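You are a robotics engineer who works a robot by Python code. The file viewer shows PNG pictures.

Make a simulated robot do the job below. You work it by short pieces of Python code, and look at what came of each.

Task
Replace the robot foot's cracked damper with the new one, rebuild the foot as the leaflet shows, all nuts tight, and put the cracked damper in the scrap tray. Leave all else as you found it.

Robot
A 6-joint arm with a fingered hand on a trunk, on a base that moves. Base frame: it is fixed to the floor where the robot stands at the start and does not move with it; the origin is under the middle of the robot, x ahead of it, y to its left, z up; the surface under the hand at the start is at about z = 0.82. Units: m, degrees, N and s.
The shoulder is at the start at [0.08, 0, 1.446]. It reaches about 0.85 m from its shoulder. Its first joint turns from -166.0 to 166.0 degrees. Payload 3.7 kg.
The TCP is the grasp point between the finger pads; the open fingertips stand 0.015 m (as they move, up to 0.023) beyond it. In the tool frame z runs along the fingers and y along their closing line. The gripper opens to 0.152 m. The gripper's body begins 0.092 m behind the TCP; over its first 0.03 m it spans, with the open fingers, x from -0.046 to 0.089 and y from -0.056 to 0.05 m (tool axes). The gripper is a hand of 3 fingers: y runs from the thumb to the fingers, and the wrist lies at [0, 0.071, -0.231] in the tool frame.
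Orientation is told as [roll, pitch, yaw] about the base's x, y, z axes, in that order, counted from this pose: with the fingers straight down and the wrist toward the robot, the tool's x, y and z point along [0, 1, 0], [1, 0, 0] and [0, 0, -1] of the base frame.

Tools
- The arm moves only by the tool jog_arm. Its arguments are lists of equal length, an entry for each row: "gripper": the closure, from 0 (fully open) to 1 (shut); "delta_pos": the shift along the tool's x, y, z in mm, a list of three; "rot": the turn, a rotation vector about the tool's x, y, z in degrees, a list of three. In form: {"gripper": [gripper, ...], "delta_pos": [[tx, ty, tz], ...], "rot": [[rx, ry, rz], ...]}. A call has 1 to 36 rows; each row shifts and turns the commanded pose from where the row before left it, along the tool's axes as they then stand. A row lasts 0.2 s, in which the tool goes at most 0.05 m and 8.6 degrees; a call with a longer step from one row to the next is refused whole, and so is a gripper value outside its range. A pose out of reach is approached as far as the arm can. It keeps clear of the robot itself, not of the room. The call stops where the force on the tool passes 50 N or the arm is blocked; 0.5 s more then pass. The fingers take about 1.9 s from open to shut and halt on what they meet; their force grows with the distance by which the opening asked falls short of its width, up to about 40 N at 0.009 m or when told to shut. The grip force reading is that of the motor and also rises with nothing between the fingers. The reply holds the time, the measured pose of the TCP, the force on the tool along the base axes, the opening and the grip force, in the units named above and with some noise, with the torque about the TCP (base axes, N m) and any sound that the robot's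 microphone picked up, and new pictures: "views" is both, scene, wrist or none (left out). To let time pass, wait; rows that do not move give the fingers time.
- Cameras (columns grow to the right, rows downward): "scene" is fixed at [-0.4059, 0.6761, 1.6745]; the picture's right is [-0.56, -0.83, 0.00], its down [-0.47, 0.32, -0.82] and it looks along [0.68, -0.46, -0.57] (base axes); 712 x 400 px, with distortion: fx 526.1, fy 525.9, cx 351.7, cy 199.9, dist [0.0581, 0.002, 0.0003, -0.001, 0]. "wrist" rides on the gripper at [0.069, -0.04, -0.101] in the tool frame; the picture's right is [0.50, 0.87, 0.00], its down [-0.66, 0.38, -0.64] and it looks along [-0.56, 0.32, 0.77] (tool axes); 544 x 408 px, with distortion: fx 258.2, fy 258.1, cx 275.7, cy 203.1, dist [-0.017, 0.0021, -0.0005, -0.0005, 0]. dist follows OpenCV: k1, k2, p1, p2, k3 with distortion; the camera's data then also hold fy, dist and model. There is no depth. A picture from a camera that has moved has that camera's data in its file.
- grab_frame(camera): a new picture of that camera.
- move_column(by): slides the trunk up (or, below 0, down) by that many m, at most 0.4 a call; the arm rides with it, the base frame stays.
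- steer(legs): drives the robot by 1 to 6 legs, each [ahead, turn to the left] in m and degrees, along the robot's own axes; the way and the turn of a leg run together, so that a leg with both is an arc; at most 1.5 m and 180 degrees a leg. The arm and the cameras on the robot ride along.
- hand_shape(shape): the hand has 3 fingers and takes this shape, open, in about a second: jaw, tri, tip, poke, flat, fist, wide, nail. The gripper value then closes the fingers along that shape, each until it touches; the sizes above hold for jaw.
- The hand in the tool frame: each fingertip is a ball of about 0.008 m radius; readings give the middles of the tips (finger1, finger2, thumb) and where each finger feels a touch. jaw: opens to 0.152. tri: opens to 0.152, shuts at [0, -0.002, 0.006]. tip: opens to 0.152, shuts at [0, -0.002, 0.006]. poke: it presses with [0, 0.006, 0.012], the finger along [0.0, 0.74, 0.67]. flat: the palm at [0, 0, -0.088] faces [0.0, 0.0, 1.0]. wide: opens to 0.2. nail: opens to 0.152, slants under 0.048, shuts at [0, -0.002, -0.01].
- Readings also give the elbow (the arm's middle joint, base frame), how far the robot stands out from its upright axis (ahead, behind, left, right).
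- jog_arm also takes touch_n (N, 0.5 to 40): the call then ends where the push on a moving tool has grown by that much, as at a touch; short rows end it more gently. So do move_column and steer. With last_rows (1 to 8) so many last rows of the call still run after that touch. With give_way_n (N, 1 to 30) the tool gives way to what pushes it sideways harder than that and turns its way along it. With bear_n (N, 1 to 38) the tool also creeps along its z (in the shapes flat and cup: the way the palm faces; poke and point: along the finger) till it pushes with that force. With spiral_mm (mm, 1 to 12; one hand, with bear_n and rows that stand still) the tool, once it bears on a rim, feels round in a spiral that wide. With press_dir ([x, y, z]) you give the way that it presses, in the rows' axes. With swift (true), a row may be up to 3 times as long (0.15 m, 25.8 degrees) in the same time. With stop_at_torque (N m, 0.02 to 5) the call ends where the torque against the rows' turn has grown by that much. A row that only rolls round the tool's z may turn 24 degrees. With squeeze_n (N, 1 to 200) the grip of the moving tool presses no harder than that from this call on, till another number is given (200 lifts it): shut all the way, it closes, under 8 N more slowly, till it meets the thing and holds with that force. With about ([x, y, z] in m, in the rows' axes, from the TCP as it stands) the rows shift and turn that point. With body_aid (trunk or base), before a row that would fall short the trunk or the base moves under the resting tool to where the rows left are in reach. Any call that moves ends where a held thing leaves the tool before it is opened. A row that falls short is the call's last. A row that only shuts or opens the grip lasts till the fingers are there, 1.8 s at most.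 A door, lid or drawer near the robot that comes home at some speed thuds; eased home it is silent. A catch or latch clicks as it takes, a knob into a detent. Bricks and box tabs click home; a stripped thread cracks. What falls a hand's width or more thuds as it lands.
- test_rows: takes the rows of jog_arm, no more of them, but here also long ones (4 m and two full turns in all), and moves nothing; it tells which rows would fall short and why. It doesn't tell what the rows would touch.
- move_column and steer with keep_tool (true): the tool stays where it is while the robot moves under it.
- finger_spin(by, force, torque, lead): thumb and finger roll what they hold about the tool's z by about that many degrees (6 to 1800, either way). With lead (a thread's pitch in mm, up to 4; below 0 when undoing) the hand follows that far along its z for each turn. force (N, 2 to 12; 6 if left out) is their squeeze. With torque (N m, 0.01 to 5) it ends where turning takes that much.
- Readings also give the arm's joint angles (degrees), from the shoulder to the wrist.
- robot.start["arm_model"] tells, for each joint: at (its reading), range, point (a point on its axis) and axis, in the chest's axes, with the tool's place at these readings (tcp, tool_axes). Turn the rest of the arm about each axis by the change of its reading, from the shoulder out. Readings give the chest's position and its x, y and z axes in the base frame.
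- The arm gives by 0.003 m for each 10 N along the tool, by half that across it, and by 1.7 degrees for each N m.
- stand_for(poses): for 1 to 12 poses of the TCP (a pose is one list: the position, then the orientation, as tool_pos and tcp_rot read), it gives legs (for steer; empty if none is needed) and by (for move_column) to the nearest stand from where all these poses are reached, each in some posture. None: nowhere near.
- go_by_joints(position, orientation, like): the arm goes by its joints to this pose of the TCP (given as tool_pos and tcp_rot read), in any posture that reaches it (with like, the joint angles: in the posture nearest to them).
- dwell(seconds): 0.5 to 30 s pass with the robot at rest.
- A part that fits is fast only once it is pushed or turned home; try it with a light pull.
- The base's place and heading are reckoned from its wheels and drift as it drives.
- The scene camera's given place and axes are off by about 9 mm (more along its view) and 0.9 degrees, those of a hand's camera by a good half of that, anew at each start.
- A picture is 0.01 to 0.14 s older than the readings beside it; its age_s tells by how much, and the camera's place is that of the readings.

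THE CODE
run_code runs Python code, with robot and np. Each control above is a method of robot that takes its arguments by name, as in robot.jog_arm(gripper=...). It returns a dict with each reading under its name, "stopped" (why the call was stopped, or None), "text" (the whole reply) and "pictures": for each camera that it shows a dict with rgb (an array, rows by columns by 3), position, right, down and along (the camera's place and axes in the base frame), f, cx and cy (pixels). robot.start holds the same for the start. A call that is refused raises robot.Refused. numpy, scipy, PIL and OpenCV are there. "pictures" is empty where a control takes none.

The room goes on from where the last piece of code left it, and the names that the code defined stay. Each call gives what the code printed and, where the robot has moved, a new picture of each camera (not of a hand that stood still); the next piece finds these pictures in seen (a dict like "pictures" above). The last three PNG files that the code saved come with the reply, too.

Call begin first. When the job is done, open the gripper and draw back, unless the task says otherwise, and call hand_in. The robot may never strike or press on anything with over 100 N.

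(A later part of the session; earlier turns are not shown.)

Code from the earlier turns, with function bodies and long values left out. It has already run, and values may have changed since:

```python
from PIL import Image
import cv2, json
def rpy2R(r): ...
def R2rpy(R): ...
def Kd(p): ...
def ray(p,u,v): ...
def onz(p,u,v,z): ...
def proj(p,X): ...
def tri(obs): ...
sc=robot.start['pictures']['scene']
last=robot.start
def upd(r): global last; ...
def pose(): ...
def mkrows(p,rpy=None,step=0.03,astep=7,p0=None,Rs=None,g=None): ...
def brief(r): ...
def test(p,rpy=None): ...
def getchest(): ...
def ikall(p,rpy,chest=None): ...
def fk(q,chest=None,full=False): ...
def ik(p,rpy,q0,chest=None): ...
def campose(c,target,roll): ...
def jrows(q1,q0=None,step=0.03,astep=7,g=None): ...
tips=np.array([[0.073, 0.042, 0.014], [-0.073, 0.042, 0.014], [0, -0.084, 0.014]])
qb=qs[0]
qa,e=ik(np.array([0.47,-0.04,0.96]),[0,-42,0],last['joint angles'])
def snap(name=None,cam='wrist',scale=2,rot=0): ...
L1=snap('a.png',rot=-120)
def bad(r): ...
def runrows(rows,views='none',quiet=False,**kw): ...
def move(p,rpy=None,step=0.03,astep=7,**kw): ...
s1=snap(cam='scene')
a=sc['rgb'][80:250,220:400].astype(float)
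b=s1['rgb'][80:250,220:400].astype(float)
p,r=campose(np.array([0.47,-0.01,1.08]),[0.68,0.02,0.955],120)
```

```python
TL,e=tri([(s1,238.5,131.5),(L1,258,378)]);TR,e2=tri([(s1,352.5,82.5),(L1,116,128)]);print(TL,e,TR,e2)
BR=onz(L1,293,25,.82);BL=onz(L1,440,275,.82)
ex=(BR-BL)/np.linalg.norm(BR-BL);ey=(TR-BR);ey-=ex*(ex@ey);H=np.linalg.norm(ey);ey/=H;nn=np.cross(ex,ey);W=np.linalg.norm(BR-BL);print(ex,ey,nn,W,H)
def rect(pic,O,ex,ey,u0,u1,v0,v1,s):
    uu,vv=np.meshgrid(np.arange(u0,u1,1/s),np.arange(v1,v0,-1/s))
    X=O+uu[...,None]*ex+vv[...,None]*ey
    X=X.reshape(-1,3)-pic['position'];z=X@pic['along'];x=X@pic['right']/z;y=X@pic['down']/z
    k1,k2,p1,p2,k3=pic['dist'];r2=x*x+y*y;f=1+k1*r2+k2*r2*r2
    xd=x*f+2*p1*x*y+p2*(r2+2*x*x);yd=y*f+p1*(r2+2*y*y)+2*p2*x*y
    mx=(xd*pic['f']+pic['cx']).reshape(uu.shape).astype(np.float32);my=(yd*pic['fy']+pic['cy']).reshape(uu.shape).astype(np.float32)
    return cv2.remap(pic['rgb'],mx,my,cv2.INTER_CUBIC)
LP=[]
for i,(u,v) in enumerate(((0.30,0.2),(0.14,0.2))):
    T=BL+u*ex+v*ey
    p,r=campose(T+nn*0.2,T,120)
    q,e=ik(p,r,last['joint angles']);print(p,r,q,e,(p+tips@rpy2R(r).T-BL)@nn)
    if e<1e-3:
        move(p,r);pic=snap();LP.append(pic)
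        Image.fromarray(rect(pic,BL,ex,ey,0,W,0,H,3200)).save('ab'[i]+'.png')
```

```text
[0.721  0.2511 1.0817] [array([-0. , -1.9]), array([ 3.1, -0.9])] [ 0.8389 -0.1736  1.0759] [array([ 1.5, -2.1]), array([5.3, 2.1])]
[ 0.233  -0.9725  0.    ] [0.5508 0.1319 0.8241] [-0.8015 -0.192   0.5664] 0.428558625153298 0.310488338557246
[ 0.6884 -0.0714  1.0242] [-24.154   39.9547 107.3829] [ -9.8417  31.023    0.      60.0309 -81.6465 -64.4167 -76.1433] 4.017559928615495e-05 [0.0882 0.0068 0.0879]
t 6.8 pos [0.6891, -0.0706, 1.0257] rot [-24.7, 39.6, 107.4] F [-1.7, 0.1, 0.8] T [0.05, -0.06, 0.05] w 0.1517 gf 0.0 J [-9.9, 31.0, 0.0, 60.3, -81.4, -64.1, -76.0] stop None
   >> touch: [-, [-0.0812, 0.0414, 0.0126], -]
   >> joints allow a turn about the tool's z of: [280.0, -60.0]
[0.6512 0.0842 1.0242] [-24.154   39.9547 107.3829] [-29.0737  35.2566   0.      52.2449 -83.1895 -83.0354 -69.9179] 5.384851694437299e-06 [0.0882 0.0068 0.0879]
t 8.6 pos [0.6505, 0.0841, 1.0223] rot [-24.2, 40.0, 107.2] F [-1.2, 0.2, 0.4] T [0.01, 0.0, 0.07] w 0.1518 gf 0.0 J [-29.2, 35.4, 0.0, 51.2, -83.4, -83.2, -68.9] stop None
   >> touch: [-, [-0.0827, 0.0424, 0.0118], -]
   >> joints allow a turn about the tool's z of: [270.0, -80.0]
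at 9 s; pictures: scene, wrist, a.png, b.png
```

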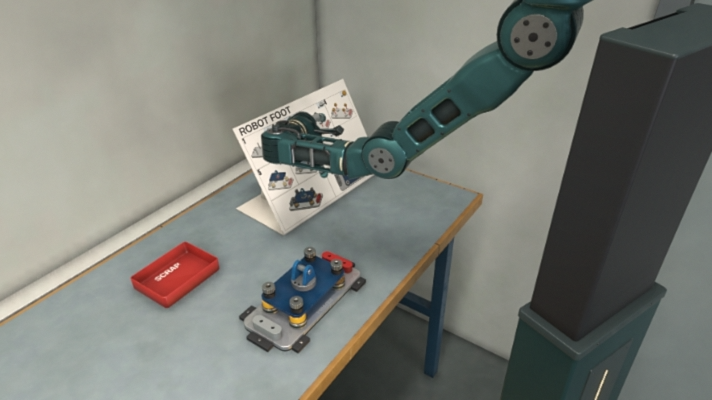

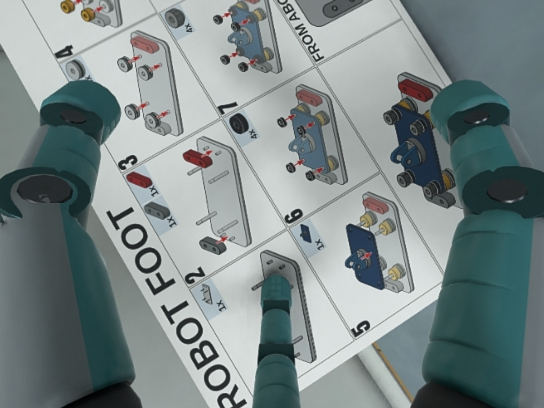

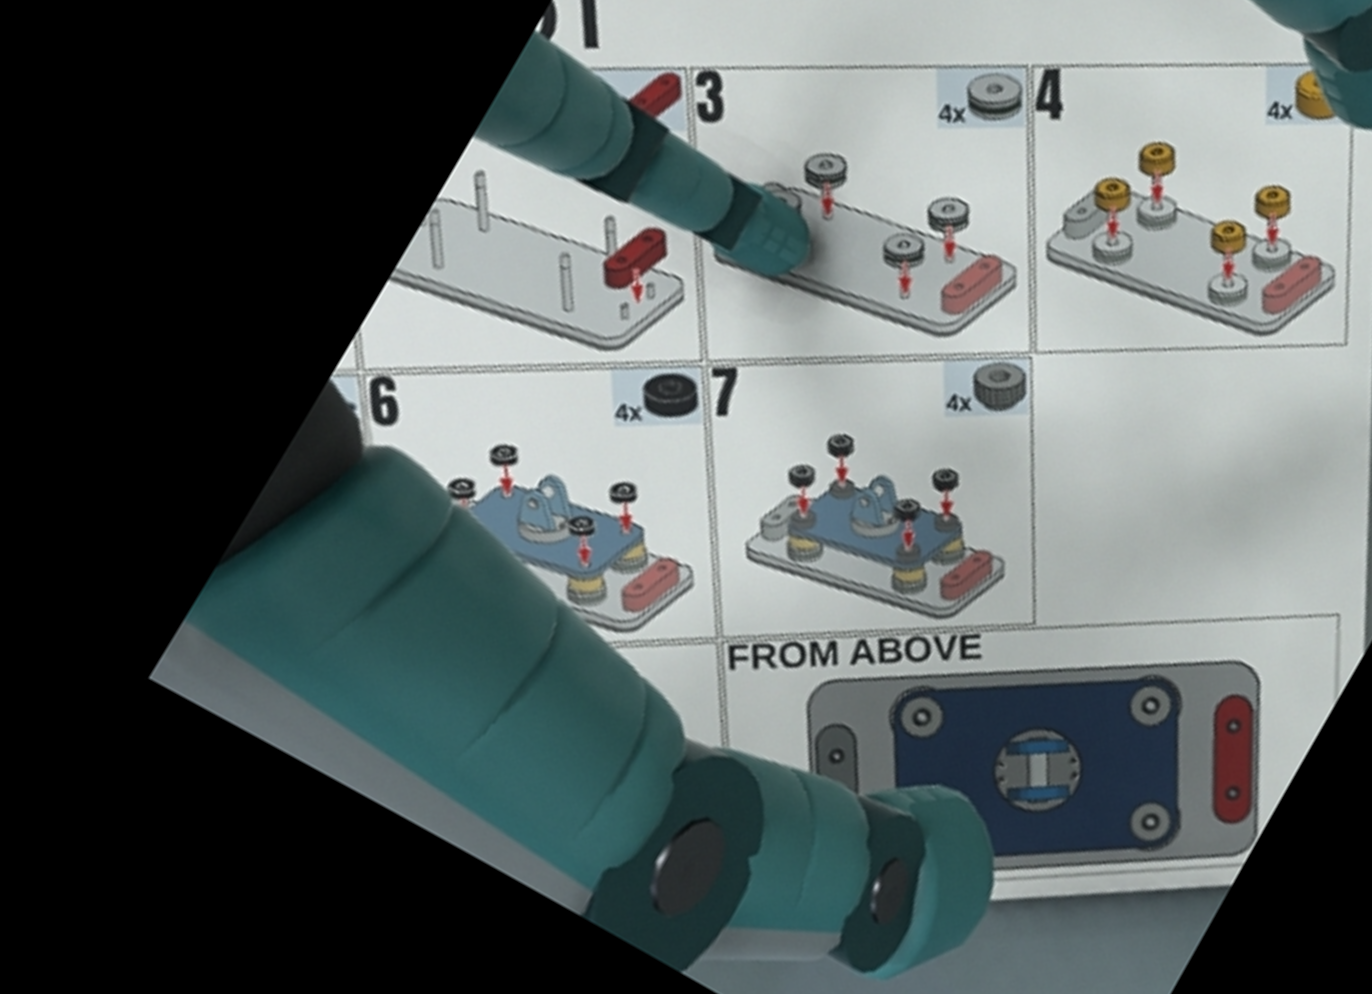

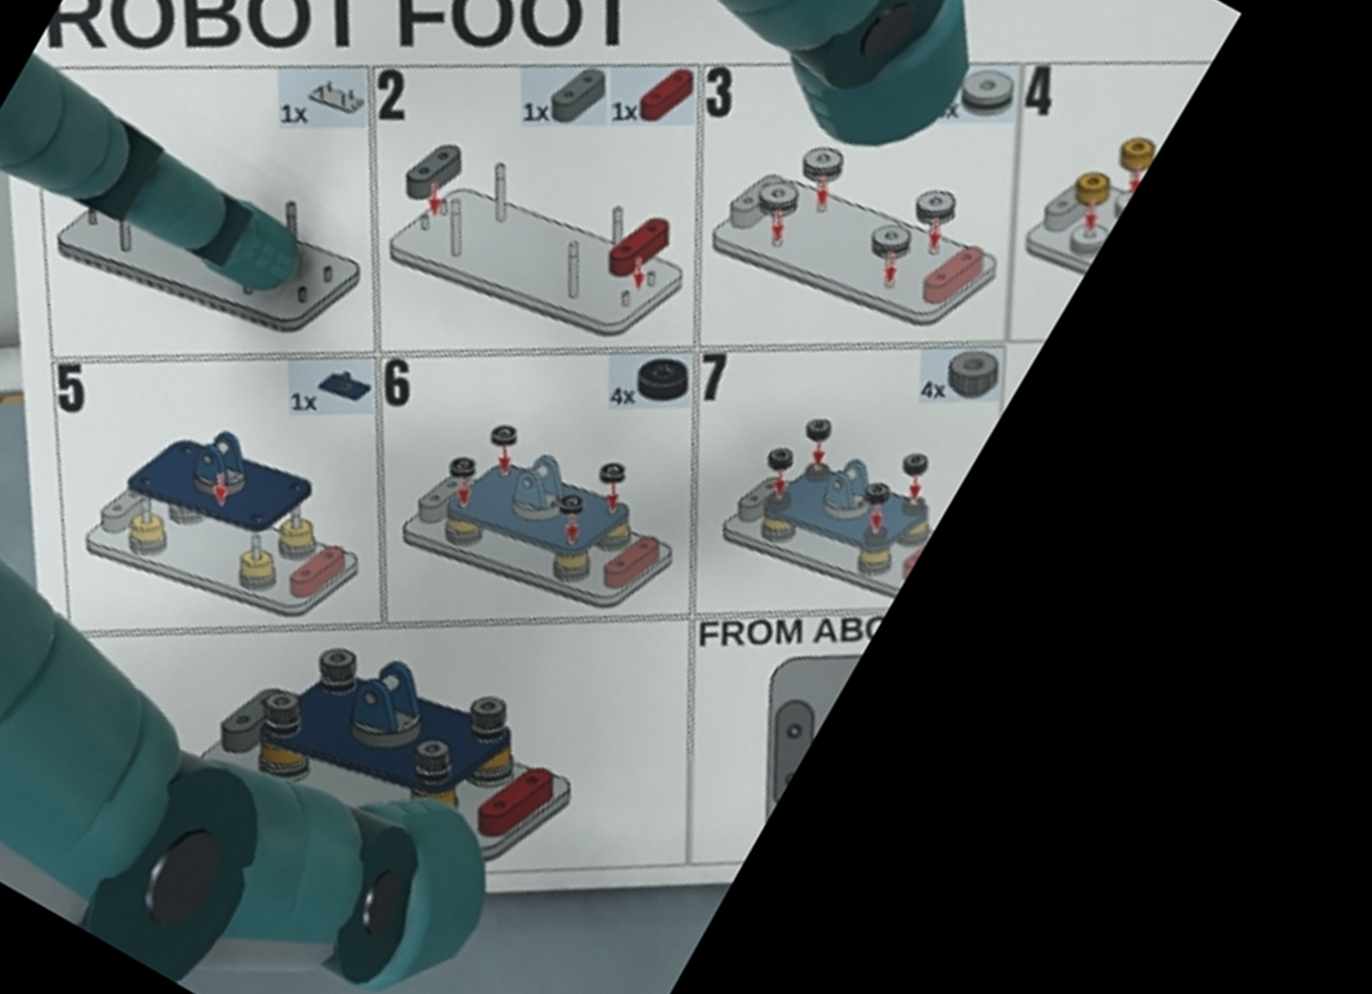

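```python
p,R=pose()
move(p+nn*0.12)
s2=snap(cam='scene')
a=sc['rgb'][70:250,220:400].astype(float);b=s2['rgb'][70:250,220:400].astype(float)
Image.fromarray(np.hstack([a,b]).astype(np.uint8)).resize((1800,900),Image.LANCZOS).save('b.png')
L2=snap('a.png',rot=-120)
```

```text
t 10.2 pos [0.5532, 0.0626, 1.0896] rot [-24.1, 40.0, 107.2] F [0.1, -0.4, 1.0] T [0.03, -0.01, 0.02] w 0.1518 gf 0.2 J [-33.2, 17.7, 0.0, 96.2, -82.6, -90.6, -95.6] stop None
   >> joints allow a turn about the tool's z of: [40.0, -70.0]
at 10 s; pictures: scene, wrist, b.png, a.png
```

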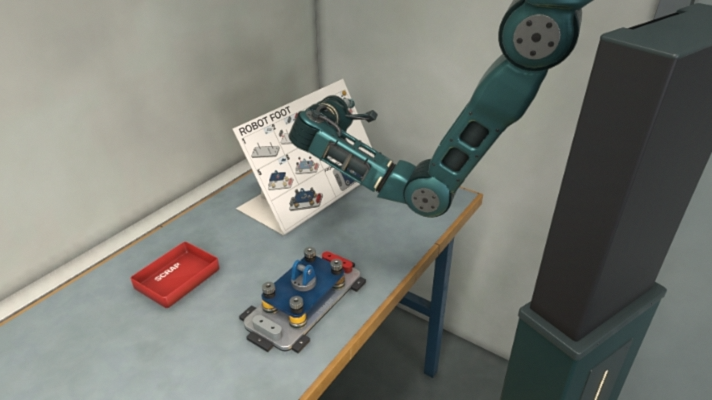

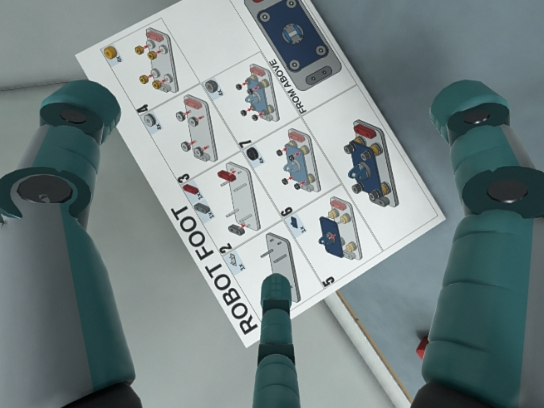

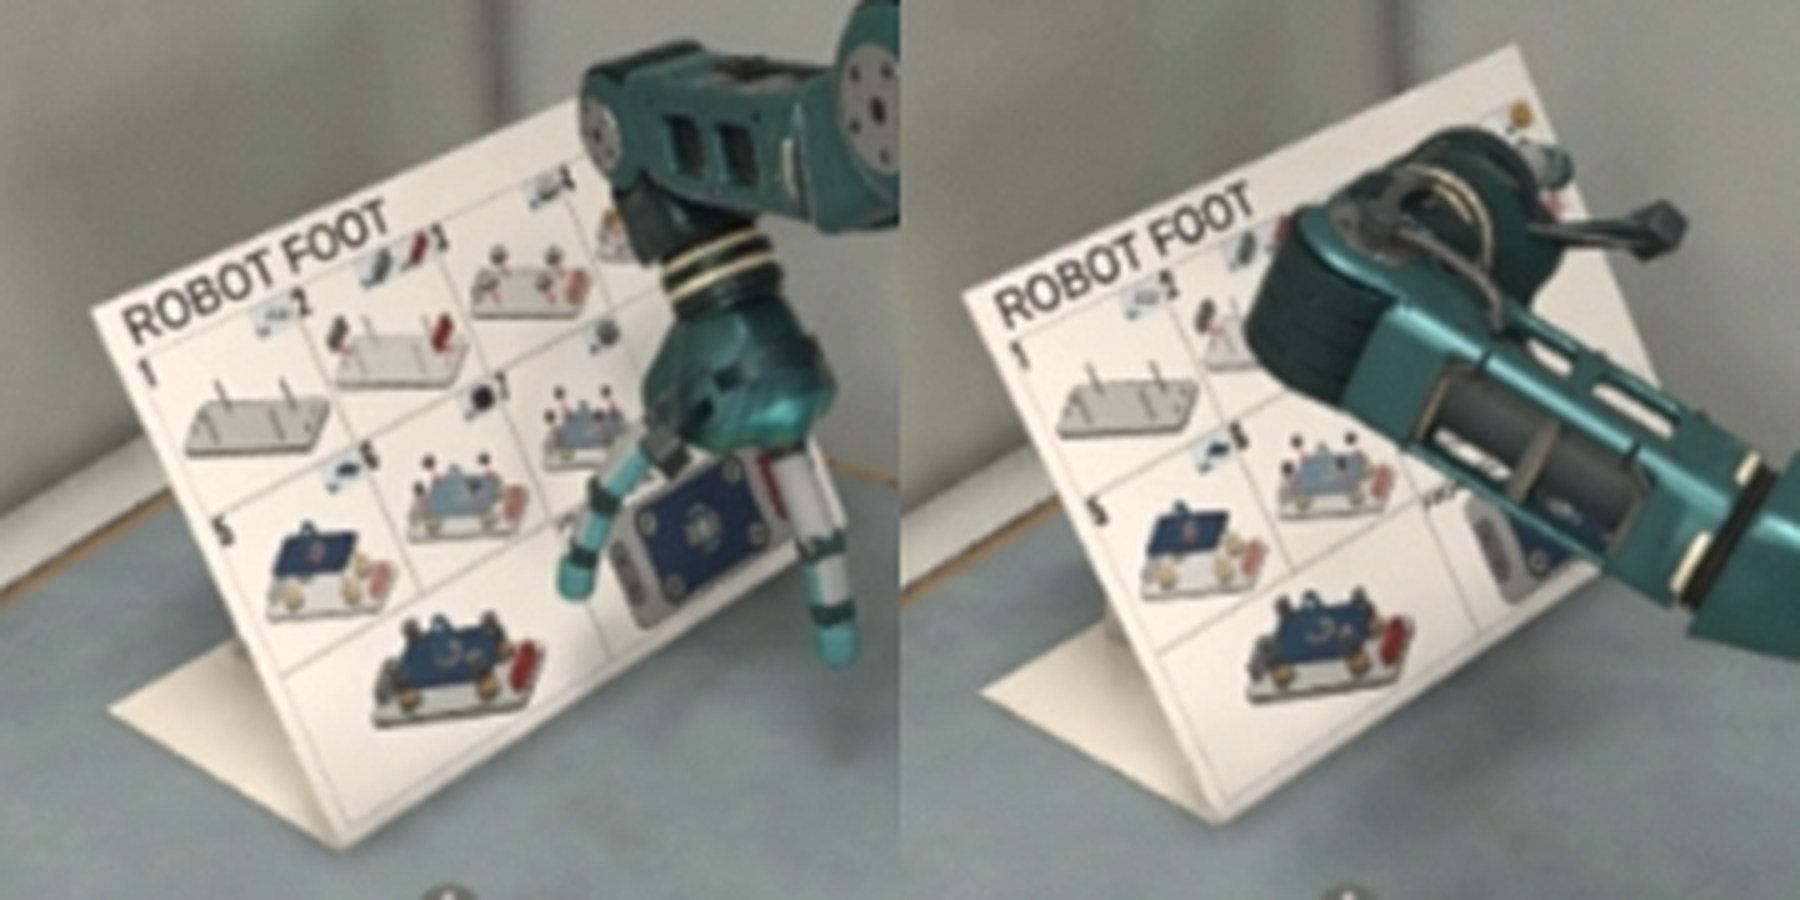

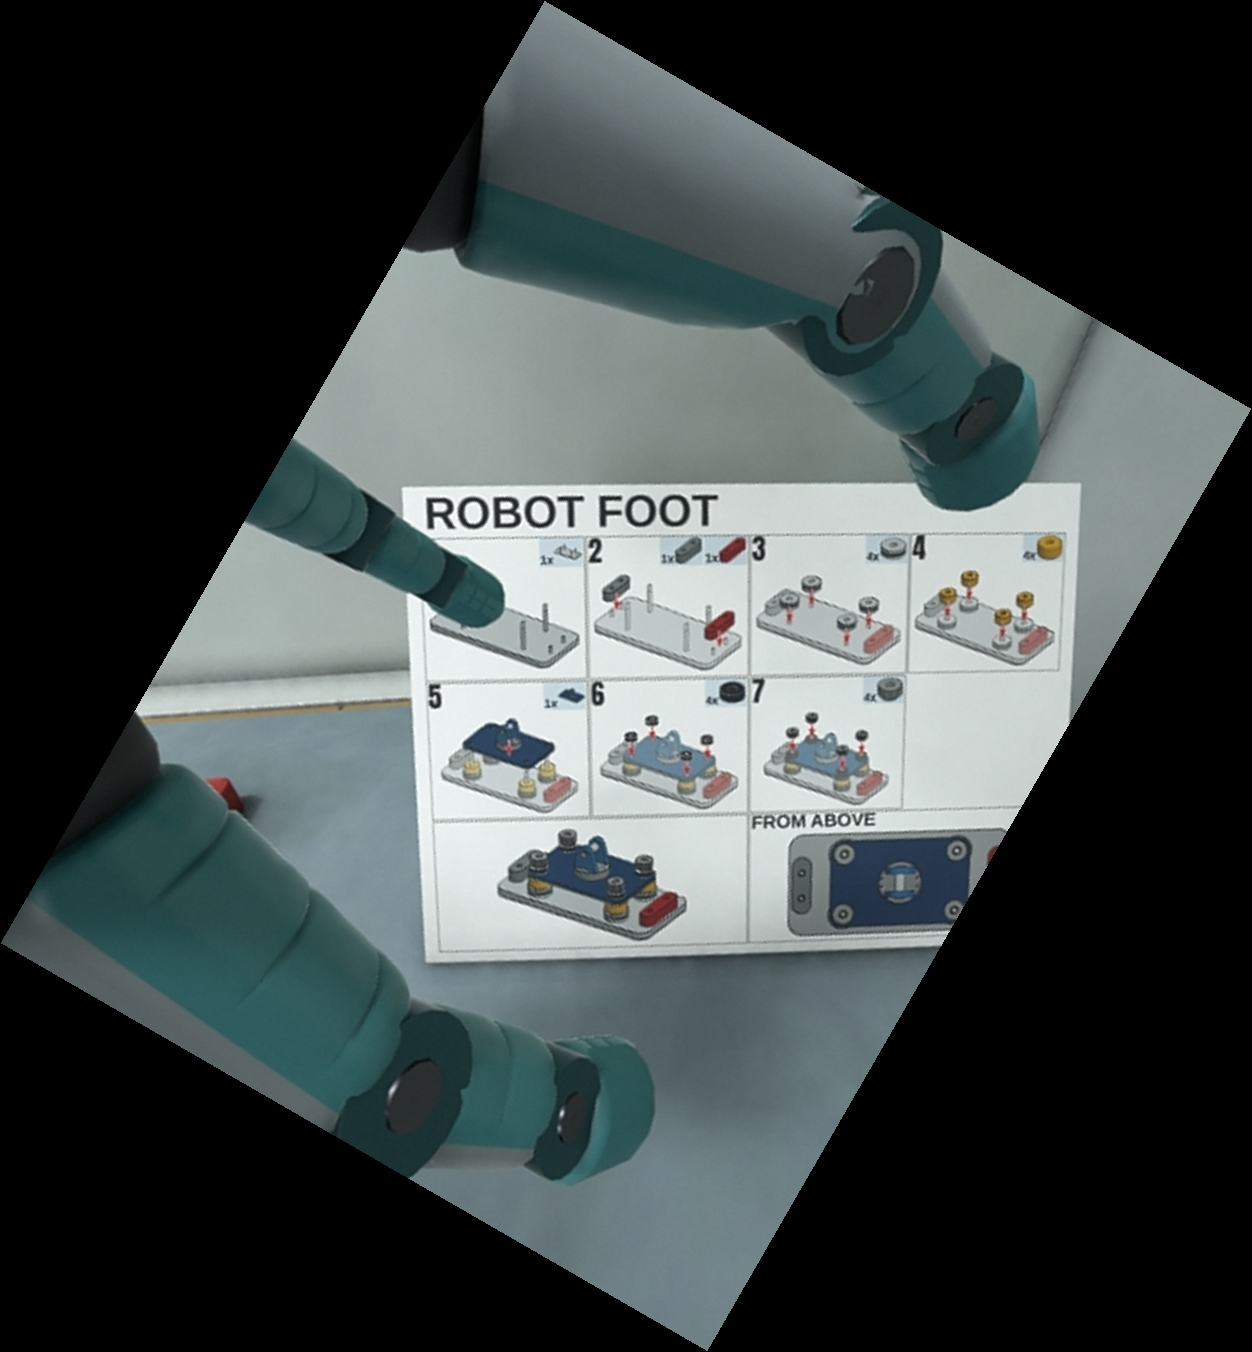

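```python
print('BL',onz(sc,287.6,240,.82),onz(s2,283.2,235,.82))
print('back',onz(sc,241.6,211.8,.82),onz(s2,235.6,208.5,.82))
print('TL',onz(sc,238,131.2,1.08),onz(s2,232.2,128,1.08))
print('TR',onz(s1,352.7,82.5,1.08),onz(s2,343.2,78.5,1.08))
for pp,rr in (([0.375,0.2,1.02],[0,0,170]),([0.375,0.2,1.0],[0,0,-170]),([0.42,0.2,1.05],[0,0,-160]),([0.42,0.2,1.05],[20,0,-180]),([0.42,0.2,1.05],[0,20,-180])):
    q,e=ik(np.array(pp),rr,[-51.0, 10.0, 0.0, 91.0, -31.0, -76.0, -128.0]);print(pp,rr,q,e)
q,e=ik(np.array([0.42,0.2,1.05]),[0,0,-170],[-51.0, 10.0, 0.0, 91.0, -31.0, -76.0, -128.0])
rows,P=jrows(q)
for pp,R in P[::2]+P[-1:]: print(pp,np.round(R2rpy(R)),np.round((pp+tips@R.T),3).tolist())
```

```text
BL [0.5678 0.2177 0.82  ] [0.5927 0.2173 0.82  ]
back [0.7495 0.2636 0.82  ] [0.7735 0.2708 0.82  ]
TL [0.7165 0.2545 1.08  ] [0.7405 0.2593 1.08  ]
TR [ 0.819  -0.1555  1.08  ] [ 0.8608 -0.1494  1.08  ]
[0.375, 0.2, 1.02] [0, 0, 170] [ -43.2129    8.2816    0.      120.9876  -31.6009 -100.7689 -140.8564] 3.175898605176533e-05
[0.375, 0.2, 1.0] [0, 0, -170] [ -39.7031    4.0637    0.      121.5214  -18.5742  -89.5209 -156.2274] 2.868998119344168e-05
[0.42, 0.2, 1.05] [0, 0, -160] [ -32.626    13.5173    0.      121.2706   -8.1126  -95.4184 -171.0282] 3.781654219788758e-06
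[0.42, 0.2, 1.05] [20, 0, -180] [ -45.9444   21.0984    0.      105.4583  -41.334  -102.7667 -159.6641] 3.1549592239970735e-07
[0.42, 0.2, 1.05] [0, 20, -180] [ -45.695     2.9108    0.      125.9234  -38.8774  -80.9291 -145.6218] 3.501395043183295e-07
[0.5535 0.062  1.0886] [-24.  40. 107.] [[0.494, 0.048, 1.029], [0.61, 0.125, 1.075], [0.581, -0.006, 1.133]]
[0.5349 0.0827 1.065 ] [-13.  32. 120.] [[0.466, 0.066, 1.017], [0.581, 0.152, 1.045], [0.577, 0.016, 1.098]]
[0.514  0.1068 1.0488] [ -6.  24. 132.] [[0.441, 0.081, 1.012], [0.545, 0.183, 1.026], [0.57, 0.046, 1.07]]
[0.4923 0.131  1.0401] [ -1.  16. 144.] [[0.42, 0.094, 1.013], [0.506, 0.212, 1.017], [0.561, 0.081, 1.05]]
[0.4707 0.1533 1.0376] [  1.   9. 156.] [[0.405, 0.103, 1.018], [0.465, 0.236, 1.016], [0.548, 0.118, 1.037]]
[0.4502 0.173  1.0397] [  1.   4. 168.] [[0.395, 0.11, 1.024], [0.425, 0.252, 1.021], [0.533, 0.156, 1.032]]
[0.4314 0.19   1.0451] [   1.    1. -179.] [[0.391, 0.116, 1.031], [0.388, 0.262, 1.03], [0.516, 0.192, 1.033]]
[0.42 0.2  1.05] [   0.    0. -170.] [[0.391, 0.121, 1.036], [0.366, 0.265, 1.036], [0.503, 0.215, 1.036]]
[0.42 0.2  1.05] [   0.    0. -170.] [[0.391, 0.121, 1.036], [0.366, 0.265, 1.036], [0.503, 0.215, 1.036]]
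at 10 s; pictures: none, as the robot has not moved
```

```python
runrows(rows)
F1=snap('a.png');s3=snap('b.png',cam='scene')
```

```text
t 13.5 pos [0.4225, 0.1997, 1.0509] rot [0.3, -0.1, -170.4] F [0.2, 0.7, 0.8] T [0.0, 0.01, -0.03] w 0.1518 gf 0.2 J [-34.7, 14.6, 0.0, 119.7, -16.1, -96.9, -162.4] stop None
   >> joints allow a turn about the tool's z of: [50.0, -10.0]
at 13 s; pictures: scene, wrist, a.png, b.png
```

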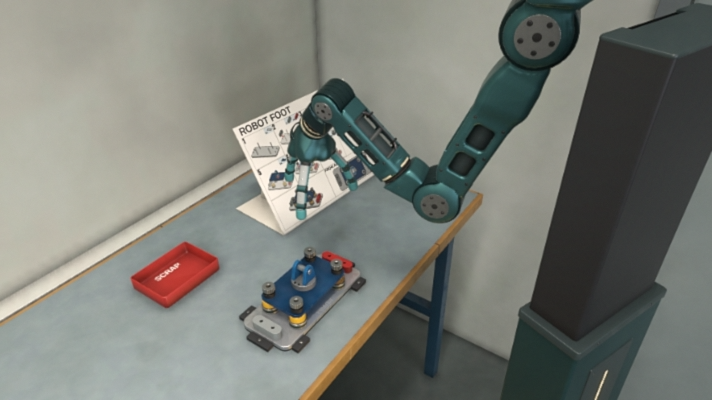

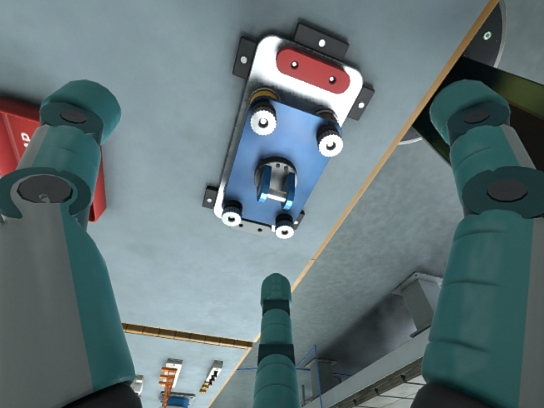

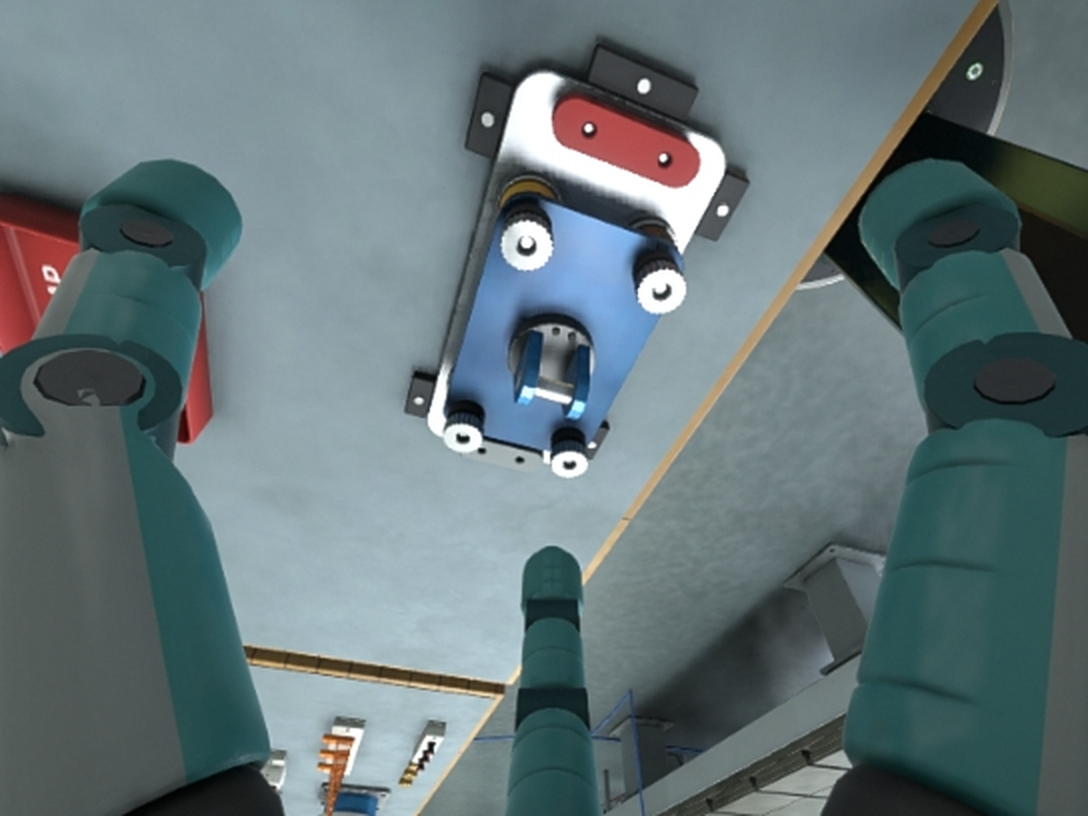

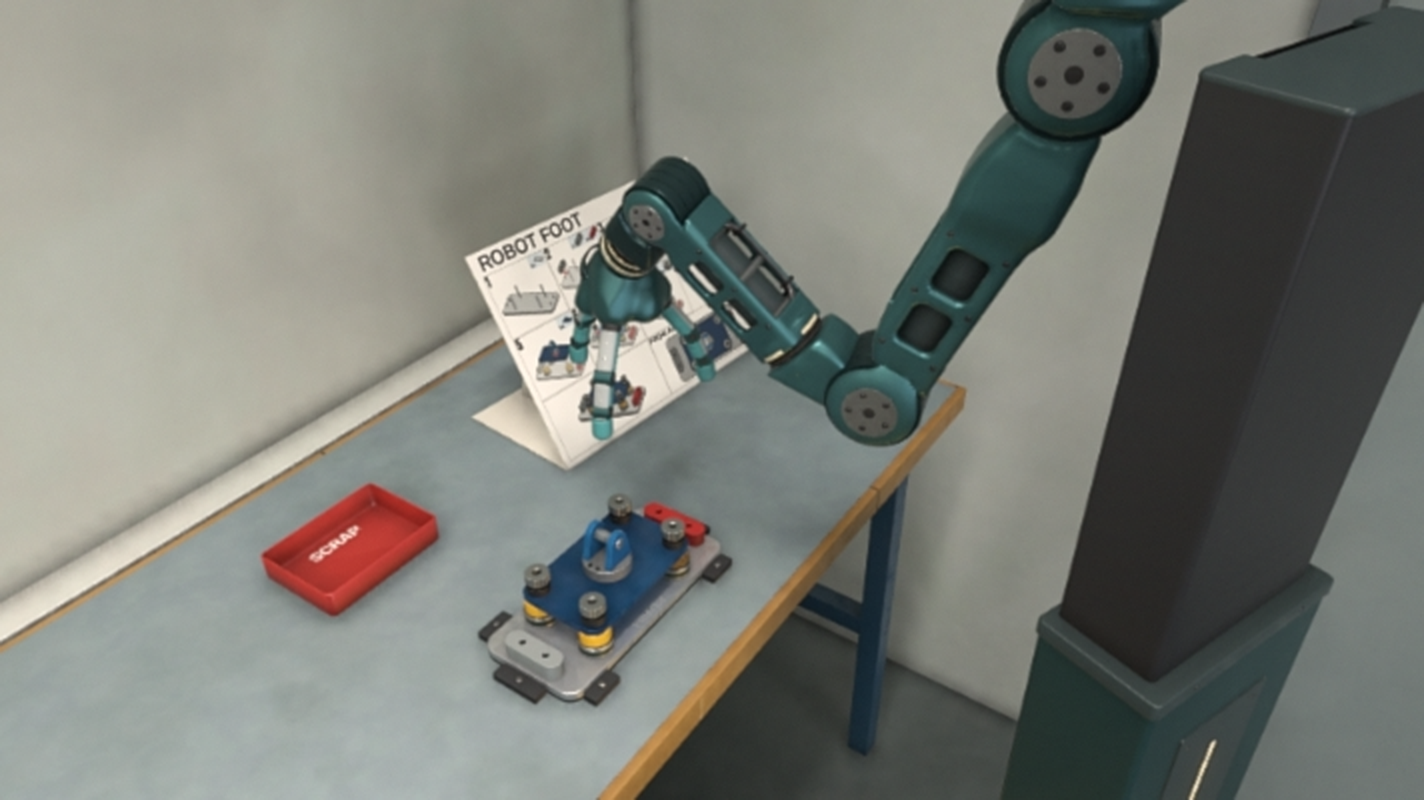

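```python
for u,v in ((125,327),(252,346),(175,365),(215,365),(180,400),(135,380)): print(onz(F1,u,v,.82))
move([0.45,0.35,1.12],[-15,0,160])
F2=snap('a.png',rot=180)
```

```text
[0.3316 0.9763 0.82  ]
[-0.023   0.8517  0.82  ]
[0.0897 1.164  0.82  ]
[-0.0203  1.0715  0.82  ]
[-0.1358  1.5845  0.82  ]
[0.1381 1.4268 0.82  ]
t 15.1 pos [0.4493, 0.35, 1.1207] rot [-14.9, 0.1, 160.1] F [-0.8, 0.0, 0.1] T [-0.01, -0.01, -0.01] w 0.1518 gf 0.1 J [-48.4, 33.6, 0.0, 102.2, -32.7, -103.7, -123.5] stop None
   >> joints allow a turn about the tool's z of: [20.0, -50.0]
at 15 s; pictures: scene, wrist, a.png
```

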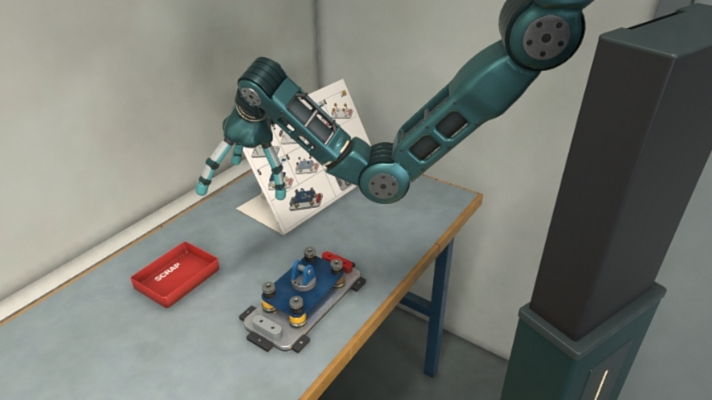

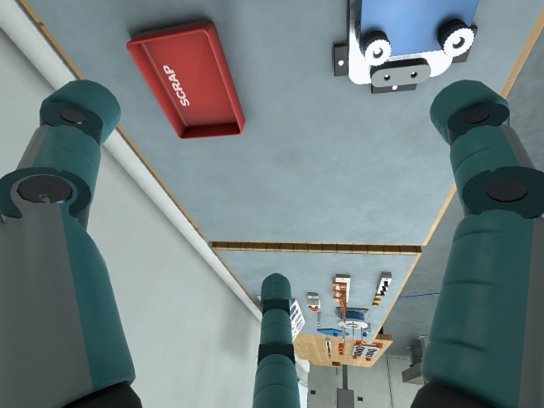

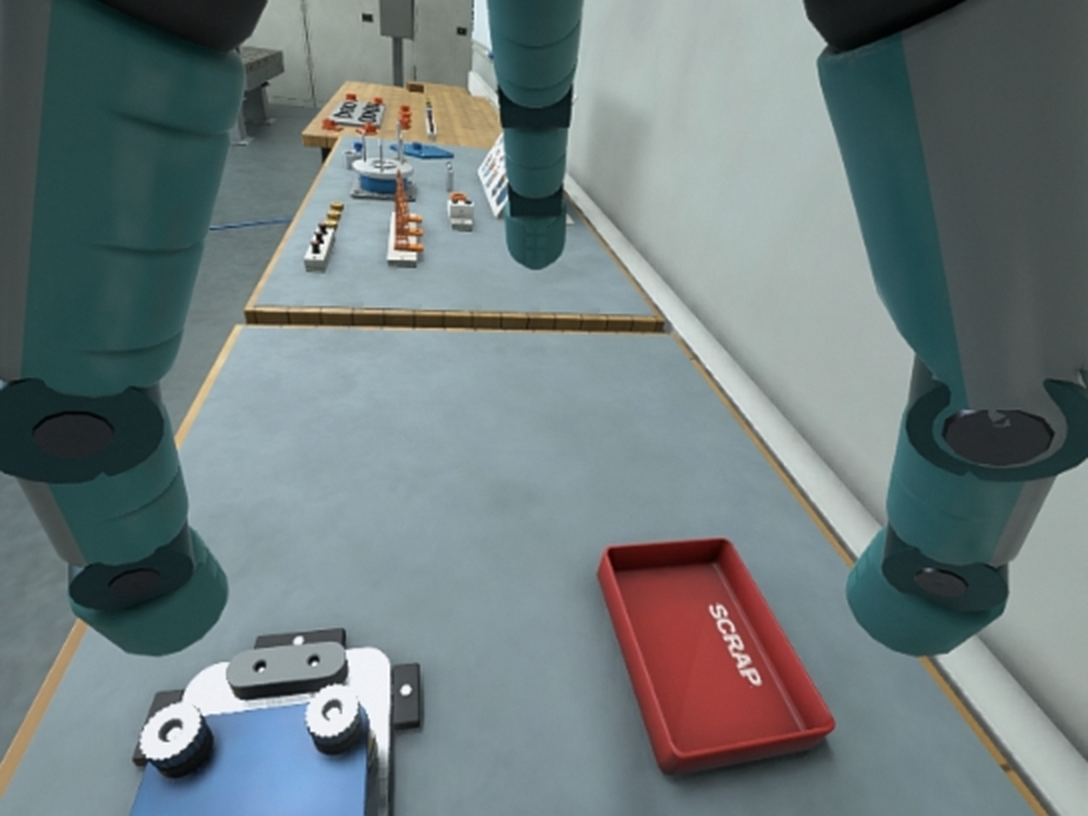

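```python
LBL=np.array([0.592,0.214,.82]);LBR=np.array([0.706,-0.202,.82]);lex=(LBR-LBL)/np.linalg.norm(LBR-LBL)
lh=np.array([-lex[1],lex[0],0]);ley=lh*np.sin(np.radians(32))+np.array([0,0,np.cos(np.radians(32))])
WA=onz(F2,120,125,.82);WB=onz(F2,208,240,.82);WC=onz(sc,255,168,.82);print(WA,WB,WC)
wn=np.array([0.938,0.347,0]);print(WA@wn,WB@wn,WC@wn)
WALL=WA@wn
def armpts(q,chest=None):
    p,R,pts,axs=fk(q,chest,True)
    L=[(p+R@np.array(t),0.012) for t in ([0.073,0.042,0.006],[-0.073,0.042,0.006],[0,-0.084,0.006],[0,0,0.006],[0.05,0.03,-0.05],[-0.05,0.03,-0.05],[0,-0.06,-0.05])]
    L+=[(p+R@np.array([0,0,-0.12]),0.06),(p+R@np.array([0.069,-0.04,-0.11]),0.03),(p+R@np.array([0,0.04,-0.19]),0.05)]
    for s in np.linspace(0,1,5): L.append((pts[2]+(pts[4]-pts[2])*s,0.06))
    return L
def clear(q,chest=None):
    d=dict(leaf=9,wall=9,table=9,foot=9)
    for x,r in armpts(q,chest):
        v=x-LBL;c=LBL+np.clip(v@lex,0,.43)*lex+np.clip(v@ley,0,.315)*ley
        d['leaf']=min(d['leaf'],np.linalg.norm(x-c)-r)
        d['wall']=min(d['wall'],WALL-x@wn-r);d['table']=min(d['table'],x[2]-.82-r)
        v=x-np.array([0.385,0.278,.82]);a=abs(v@wn)-.065;b=abs(v@np.array([-wn[1],wn[0],0]))-.13
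        d['foot']=min(d['foot'],np.linalg.norm(np.maximum([a,b,v[2]-.10],0))-r)
    return d
def pathclear(q1,q0=None):
    q0=np.array(last['joint angles']) if q0 is None else np.array(q0)
    ds=[clear(q0+(q1-q0)*s) for s in np.linspace(0,1,25)]
    return {k:round(min(d[k] for d in ds),3) for k in ds[0]}
for c in ([0.66,0.5,1.15],[0.7,0.42,1.2]):
  for roll in range(-180,180,30):
    p,r=campose(np.array(c),[0.82,0.05,0.85],roll)
    for q in ikall(p,r): print(c,roll,p,np.round(r),np.round(q),pathclear(q))
```

```text
[0.7571 0.6119 0.82  ] [0.6038 1.0323 0.82  ] [0.9441 0.1304 0.82  ]
0.9224741578368737 0.924591826992045 0.9308218404145429
[0.7, 0.42, 1.2] -90 [0.7323 0.3303 1.1141] [ 56. -25. -97.] [-37.  62.   0.  23. -14. -39. 109.] {'leaf': np.float64(0.037), 'wall': np.float64(0.05), 'table': np.float64(0.243), 'foot': np.float64(0.159)}
[0.7, 0.42, 1.2] -90 [0.7323 0.3303 1.1141] [ 56. -25. -97.] [-37.  71.   0.   4. 161.  28. -65.] {'leaf': np.float64(0.032), 'wall': np.float64(0.004), 'table': np.float64(0.243), 'foot': np.float64(0.158)}
at 15 s; pictures: none, as the robot has not moved
```

```python
for c in ([0.62,0.48,1.08],[0.6,0.52,1.15],[0.66,0.45,1.15]):
  for tg in ([0.82,0.1,0.85],[0.85,0.3,0.85]):
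   for roll in range(-180,180,30):
    p,r=campose(np.array(c),tg,roll)
    for q0 in (last['joint angles'],[-37,62,0,23,-14,-39,109],[-37,40,0,60,-90,-60,-70]):
        q,e=ik(p,r,q0)
        if e<1e-3: print(c,tg,roll,p,np.round(r),np.round(q),pathclear(q));break
```

```text
[0.66, 0.45, 1.15] [0.82, 0.1, 0.85] -90 [0.7048 0.3593 1.071 ] [ 57. -29. -91.] [-40.  62.   0.  13. -19. -29. 109.] {'leaf': np.float64(0.047), 'wall': np.float64(0.062), 'table': np.float64(0.195), 'foot': np.float64(0.156)}
at 15 s; pictures: none, as the robot has not moved
```

```python
for c in ([0.7,0.36,1.28],[0.72,0.3,1.3],[0.66,0.42,1.25]):
  for tg in ([0.84,0.1,0.82],[0.9,0.2,0.9]):
   for roll in range(-180,180,20):
    p,r=campose(np.array(c),tg,roll)
    for q0 in (last['joint angles'],[-37,62,0,23,-14,-39,109],[-37,40,0,60,-90,-60,-70]):
        q,e=ik(p,r,q0)
        if e<1e-3: print(c,tg,roll,p,np.round(r),np.round(q),pathclear(q));break
```

```text
[0.7, 0.36, 1.28] [0.84, 0.1, 0.82] -120 [0.7345 0.3014 1.1712] [ 33. -14. -56.] [-21.  75.   0.  20.  35. -77.  58.] {'leaf': np.float64(0.05), 'wall': np.float64(0.038), 'table': np.float64(0.263), 'foot': np.float64(0.163)}
[0.7, 0.36, 1.28] [0.84, 0.1, 0.82] -100 [0.7353 0.3008 1.1717] [ 44. -13. -75.] [-24.  56.   0.  56.  25. -73.  80.] {'leaf': np.float64(0.055), 'wall': np.float64(0.056), 'table': np.float64(0.263), 'foot': np.float64(0.163)}
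[0.7, 0.36, 1.28] [0.84, 0.1, 0.82] -80 [0.7357 0.3001 1.1723] [ 54.  -9. -94.] [-29.  49.   0.  64.   9. -57.  98.] {'leaf': np.float64(0.054), 'wall': np.float64(0.077), 'table': np.float64(0.262), 'foot': np.float64(0.162)}
[0.7, 0.36, 1.28] [0.84, 0.1, 0.82] -60 [0.7358 0.2992 1.1728] [  62.   -2. -112.] [-35.  48.   0.  58. -20. -41. 128.] {'leaf': np.float64(0.051), 'wall': np.float64(0.057), 'table': np.float64(0.262), 'foot': np.float64(0.162)}
[0.7, 0.36, 1.28] [0.9, 0.2, 0.9] -80 [0.7582 0.3173 1.1738] [ 55. -10. -71.] [-22.  54.   0.  53.  36. -63.  64.] {'leaf': np.float64(0.023), 'wall': np.float64(0.043), 'table': np.float64(0.262), 'foot': np.float64(0.162)}
[0.7, 0.36, 1.28] [0.9, 0.2, 0.9] -60 [0.7586 0.3165 1.1744] [ 63.  -3. -89.] [-27.  47.   0.  60.  23. -43.  82.] {'leaf': np.float64(0.021), 'wall': np.float64(0.057), 'table': np.float64(0.261), 'foot': np.float64(0.161)}
[0.7, 0.36, 1.28] [0.9, 0.2, 0.9] -40 [0.7587 0.3156 1.1749] [  69.    7. -105.] [-33.  47.   0.  53. -13. -22. 122.] {'leaf': np.float64(0.028), 'wall': np.float64(0.036), 'table': np.float64(0.261), 'foot': np.float64(0.161)}
[0.72, 0.3, 1.3] [0.84, 0.1, 0.82] -100 [0.7511 0.2539 1.1843] [ 42.  -7. -72.] [-16.  58.   0.  55.  37. -78.  74.] {'leaf': np.float64(0.056), 'wall': np.float64(0.054), 'table': np.float64(0.263), 'foot': np.float64(0.163)}
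[0.72, 0.3, 1.3] [0.84, 0.1, 0.82] -80 [0.7516 0.2531 1.1848] [ 50.  -3. -91.] [-21.  49.   0.  68.  23. -63.  92.] {'leaf': np.float64(0.057), 'wall': np.float64(0.074), 'table': np.float64(0.263), 'foot': np.float64(0.163)}
[0.72, 0.3, 1.3] [0.84, 0.1, 0.82] -60 [0.7518 0.2522 1.1852] [  57.    3. -109.] [-27.  46.   0.  68.  -1. -47. 116.] {'leaf': np.float64(0.05), 'wall': np.float64(0.061), 'table': np.float64(0.262), 'foot': np.float64(0.162)}
[0.72, 0.3, 1.3] [0.84, 0.1, 0.82] -40 [0.7517 0.2512 1.1856] [  61.   10. -127.] [-33.  50.   0.  55. -40. -37. 157.] {'leaf': np.float64(0.039), 'wall': np.float64(0.046), 'table': np.float64(0.262), 'foot': np.float64(0.162)}
[0.72, 0.3, 1.3] [0.9, 0.2, 0.9] -80 [0.7732 0.2739 1.1861] [ 51.  -4. -61.] [-13.  62.   0.  40.  51. -73.  51.] {'leaf': np.float64(0.03), 'wall': np.float64(0.034), 'table': np.float64(0.262), 'foot': np.float64(0.162)}
[0.72, 0.3, 1.3] [0.9, 0.2, 0.9] -60 [0.7738 0.2732 1.1866] [ 58.   2. -79.] [-17.  50.   0.  60.  43. -57.  69.] {'leaf': np.float64(0.024), 'wall': np.float64(0.052), 'table': np.float64(0.261), 'foot': np.float64(0.161)}
[0.72, 0.3, 1.3] [0.9, 0.2, 0.9] -40 [0.7741 0.2723 1.187 ] [ 63.   9. -96.] [-23.  45.   0.  65.  26. -37.  90.] {'leaf': np.float64(0.018), 'wall': np.float64(0.048), 'table': np.float64(0.261), 'foot': np.float64(0.161)}
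[0.72, 0.3, 1.3] [0.9, 0.2, 0.9] -20 [0.7741 0.2712 1.1872] [  65.   18. -114.] [-30.  46.   0.  57. -22. -21. 141.] {'leaf': np.float64(0.013), 'wall': np.float64(0.03), 'table': np.float64(0.261), 'foot': np.float64(0.161)}
[0.72, 0.3, 1.3] [0.9, 0.2, 0.9] 0 [0.7738 0.2702 1.1873] [  64.   27. -132.] [ -35.   59.    0.   27.  -97.  -30. -135.] {'leaf': np.float64(0.02), 'wall': np.float64(0.022), 'table': np.float64(0.262), 'foot': np.float64(0.162)}
[0.66, 0.42, 1.25] [0.84, 0.1, 0.82] -120 [0.7025 0.3497 1.1514] [ 32. -22. -54.] [-29.  67.   0.  34.  24. -79.  66.] {'leaf': np.float64(0.059), 'wall': np.float64(0.055), 'table': np.float64(0.263), 'foot': np.float64(0.163)}
[0.66, 0.42, 1.25] [0.84, 0.1, 0.82] -100 [0.7032 0.3493 1.152 ] [ 46. -21. -75.] [-32.  53.   0.  57.  14. -70.  83.] {'leaf': np.float64(0.068), 'wall': np.float64(0.071), 'table': np.float64(0.262), 'foot': np.float64(0.162)}
[0.66, 0.42, 1.25] [0.84, 0.1, 0.82] -80 [0.7036 0.3486 1.1527] [ 58. -15. -94.] [-37.  48.   0.  61.  -3. -52. 102.] {'leaf': np.float64(0.075), 'wall': np.float64(0.092), 'table': np.float64(0.261), 'foot': np.float64(0.161)}
[0.66, 0.42, 1.25] [0.84, 0.1, 0.82] -60 [0.7037 0.3477 1.1534] [  68.   -7. -111.] [-42.  49.   0.  49. -38. -37. 140.] {'leaf': np.float64(0.079), 'wall': np.float64(0.071), 'table': np.float64(0.257), 'foot': np.float64(0.16)}
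[0.66, 0.42, 1.25] [0.9, 0.2, 0.9] -100 [0.7261 0.3635 1.1556] [ 46. -23. -57.] [-28.  60.   0.  44.  27. -71.  58.] {'leaf': np.float64(0.042), 'wall': np.float64(0.045), 'table': np.float64(0.262), 'foot': np.float64(0.162)}
[0.66, 0.42, 1.25] [0.9, 0.2, 0.9] -80 [0.7267 0.363  1.1563] [ 60. -18. -76.] [-31.  49.   0.  58.  20. -54.  73.] {'leaf': np.float64(0.049), 'wall': np.float64(0.063), 'table': np.float64(0.261), 'foot': np.float64(0.161)}
[0.66, 0.42, 1.25] [0.9, 0.2, 0.9] -60 [0.727  0.3622 1.157 ] [ 70.  -8. -93.] [-36.  45.   0.  56.   0. -32.  96.] {'leaf': np.float64(0.056), 'wall': np.float64(0.065), 'table': np.float64(0.26), 'foot': np.float64(0.16)}
at 15 s; pictures: none, as the robot has not moved
```

```python
def jgo(p,r,q0,minc=0.04,ignore=(),**kw):
    q,e=ik(np.array(p,float),r,q0)
    assert e<2e-3,('ik',e,q)
    c=pathclear(q);print('q',np.round(q),c)
    assert min(v for k,v in c.items() if k not in ignore)>minc,c
    rows,P=jrows(q)
    if len(rows['gripper'])<=36:
        t=robot.test_rows(**rows)['text']
        assert 'every row is in reach' in t,t
    return runrows(rows,**kw)
p,r=campose(np.array([0.66, 0.42, 1.25]),[0.84, 0.1, 0.82],-80)
jgo(p,r,[-37,48,0,61,-3,-52,102])
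B1=snap('a.png',rot=80)
```

```text
q [-37.  48.   0.  61.  -3. -52. 102.] {'leaf': np.float64(0.075), 'wall': np.float64(0.092), 'table': np.float64(0.261), 'foot': np.float64(0.161)}
t 23.2 pos [0.7045, 0.3488, 1.1539] rot [57.9, -15.2, -93.6] F [0.7, 0.3, -0.9] T [0.03, -0.04, 0.01] w 0.1518 gf 0.0 J [-37.3, 47.7, 0.0, 60.4, -2.7, -52.2, 102.0] stop None
   >> joints allow a turn about the tool's z of: [40.0, -60.0]
at 23 s; pictures: scene, wrist, a.png
```

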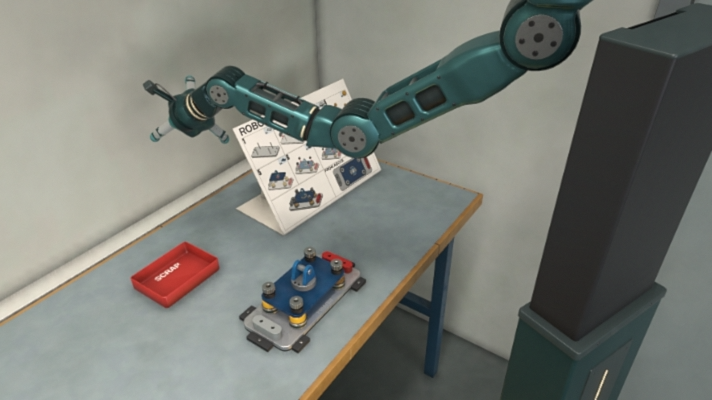

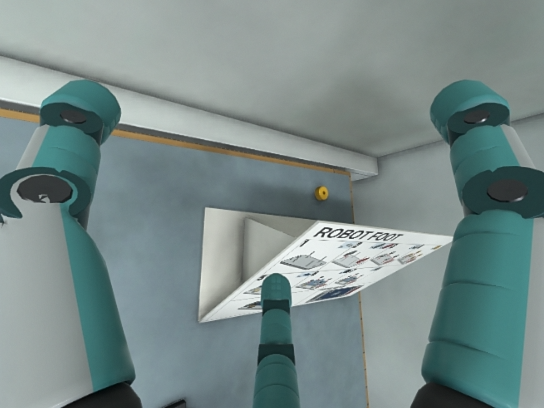

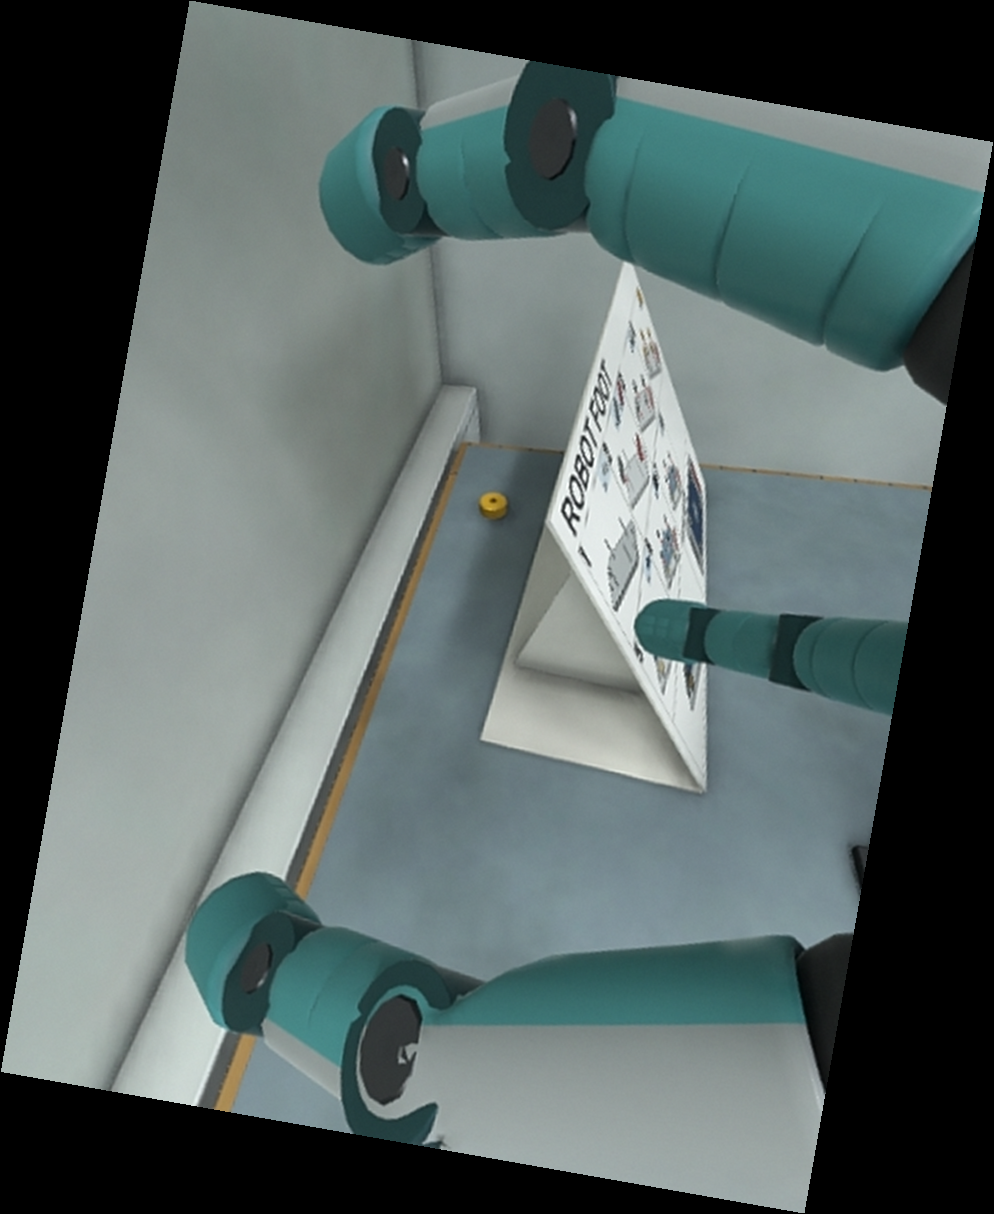

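```python
print('damper',onz(B1,322,193,.83))
for n,(u,v,z) in dict(backL=(204.5,207,.82),frontL=(198,322,.82),backR=(350,222,.82),corner=(351,173,.82),rightedge=(368,400,.82),backedge=(125,132,.82),TL=(317,222,1.085),TR=(453,237,1.085),duct=(378,158,.84)).items(): print(n,onz(B1,u,v,z))
Image.fromarray(B1['rgb']).crop((280,140,400,240)).resize((1200,1000),Image.LANCZOS).save('a.png')
```

```text
damper [ 0.916  -0.0239  0.83  ]
backL [0.7707 0.2534 0.82  ]
frontL [0.5841 0.2019 0.82  ]
backR [ 0.8888 -0.1675  0.82  ]
corner [ 1.033  -0.1408  0.82  ]
rightedge [ 0.4402 -0.3554  0.82  ]
backedge [0.8326 0.4101 0.82  ]
TL [0.73   0.2442 1.085 ]
TR [ 0.8299 -0.132   1.085 ]
duct [ 1.1334 -0.2419  0.84  ]
at 23 s; pictures: a.png
```

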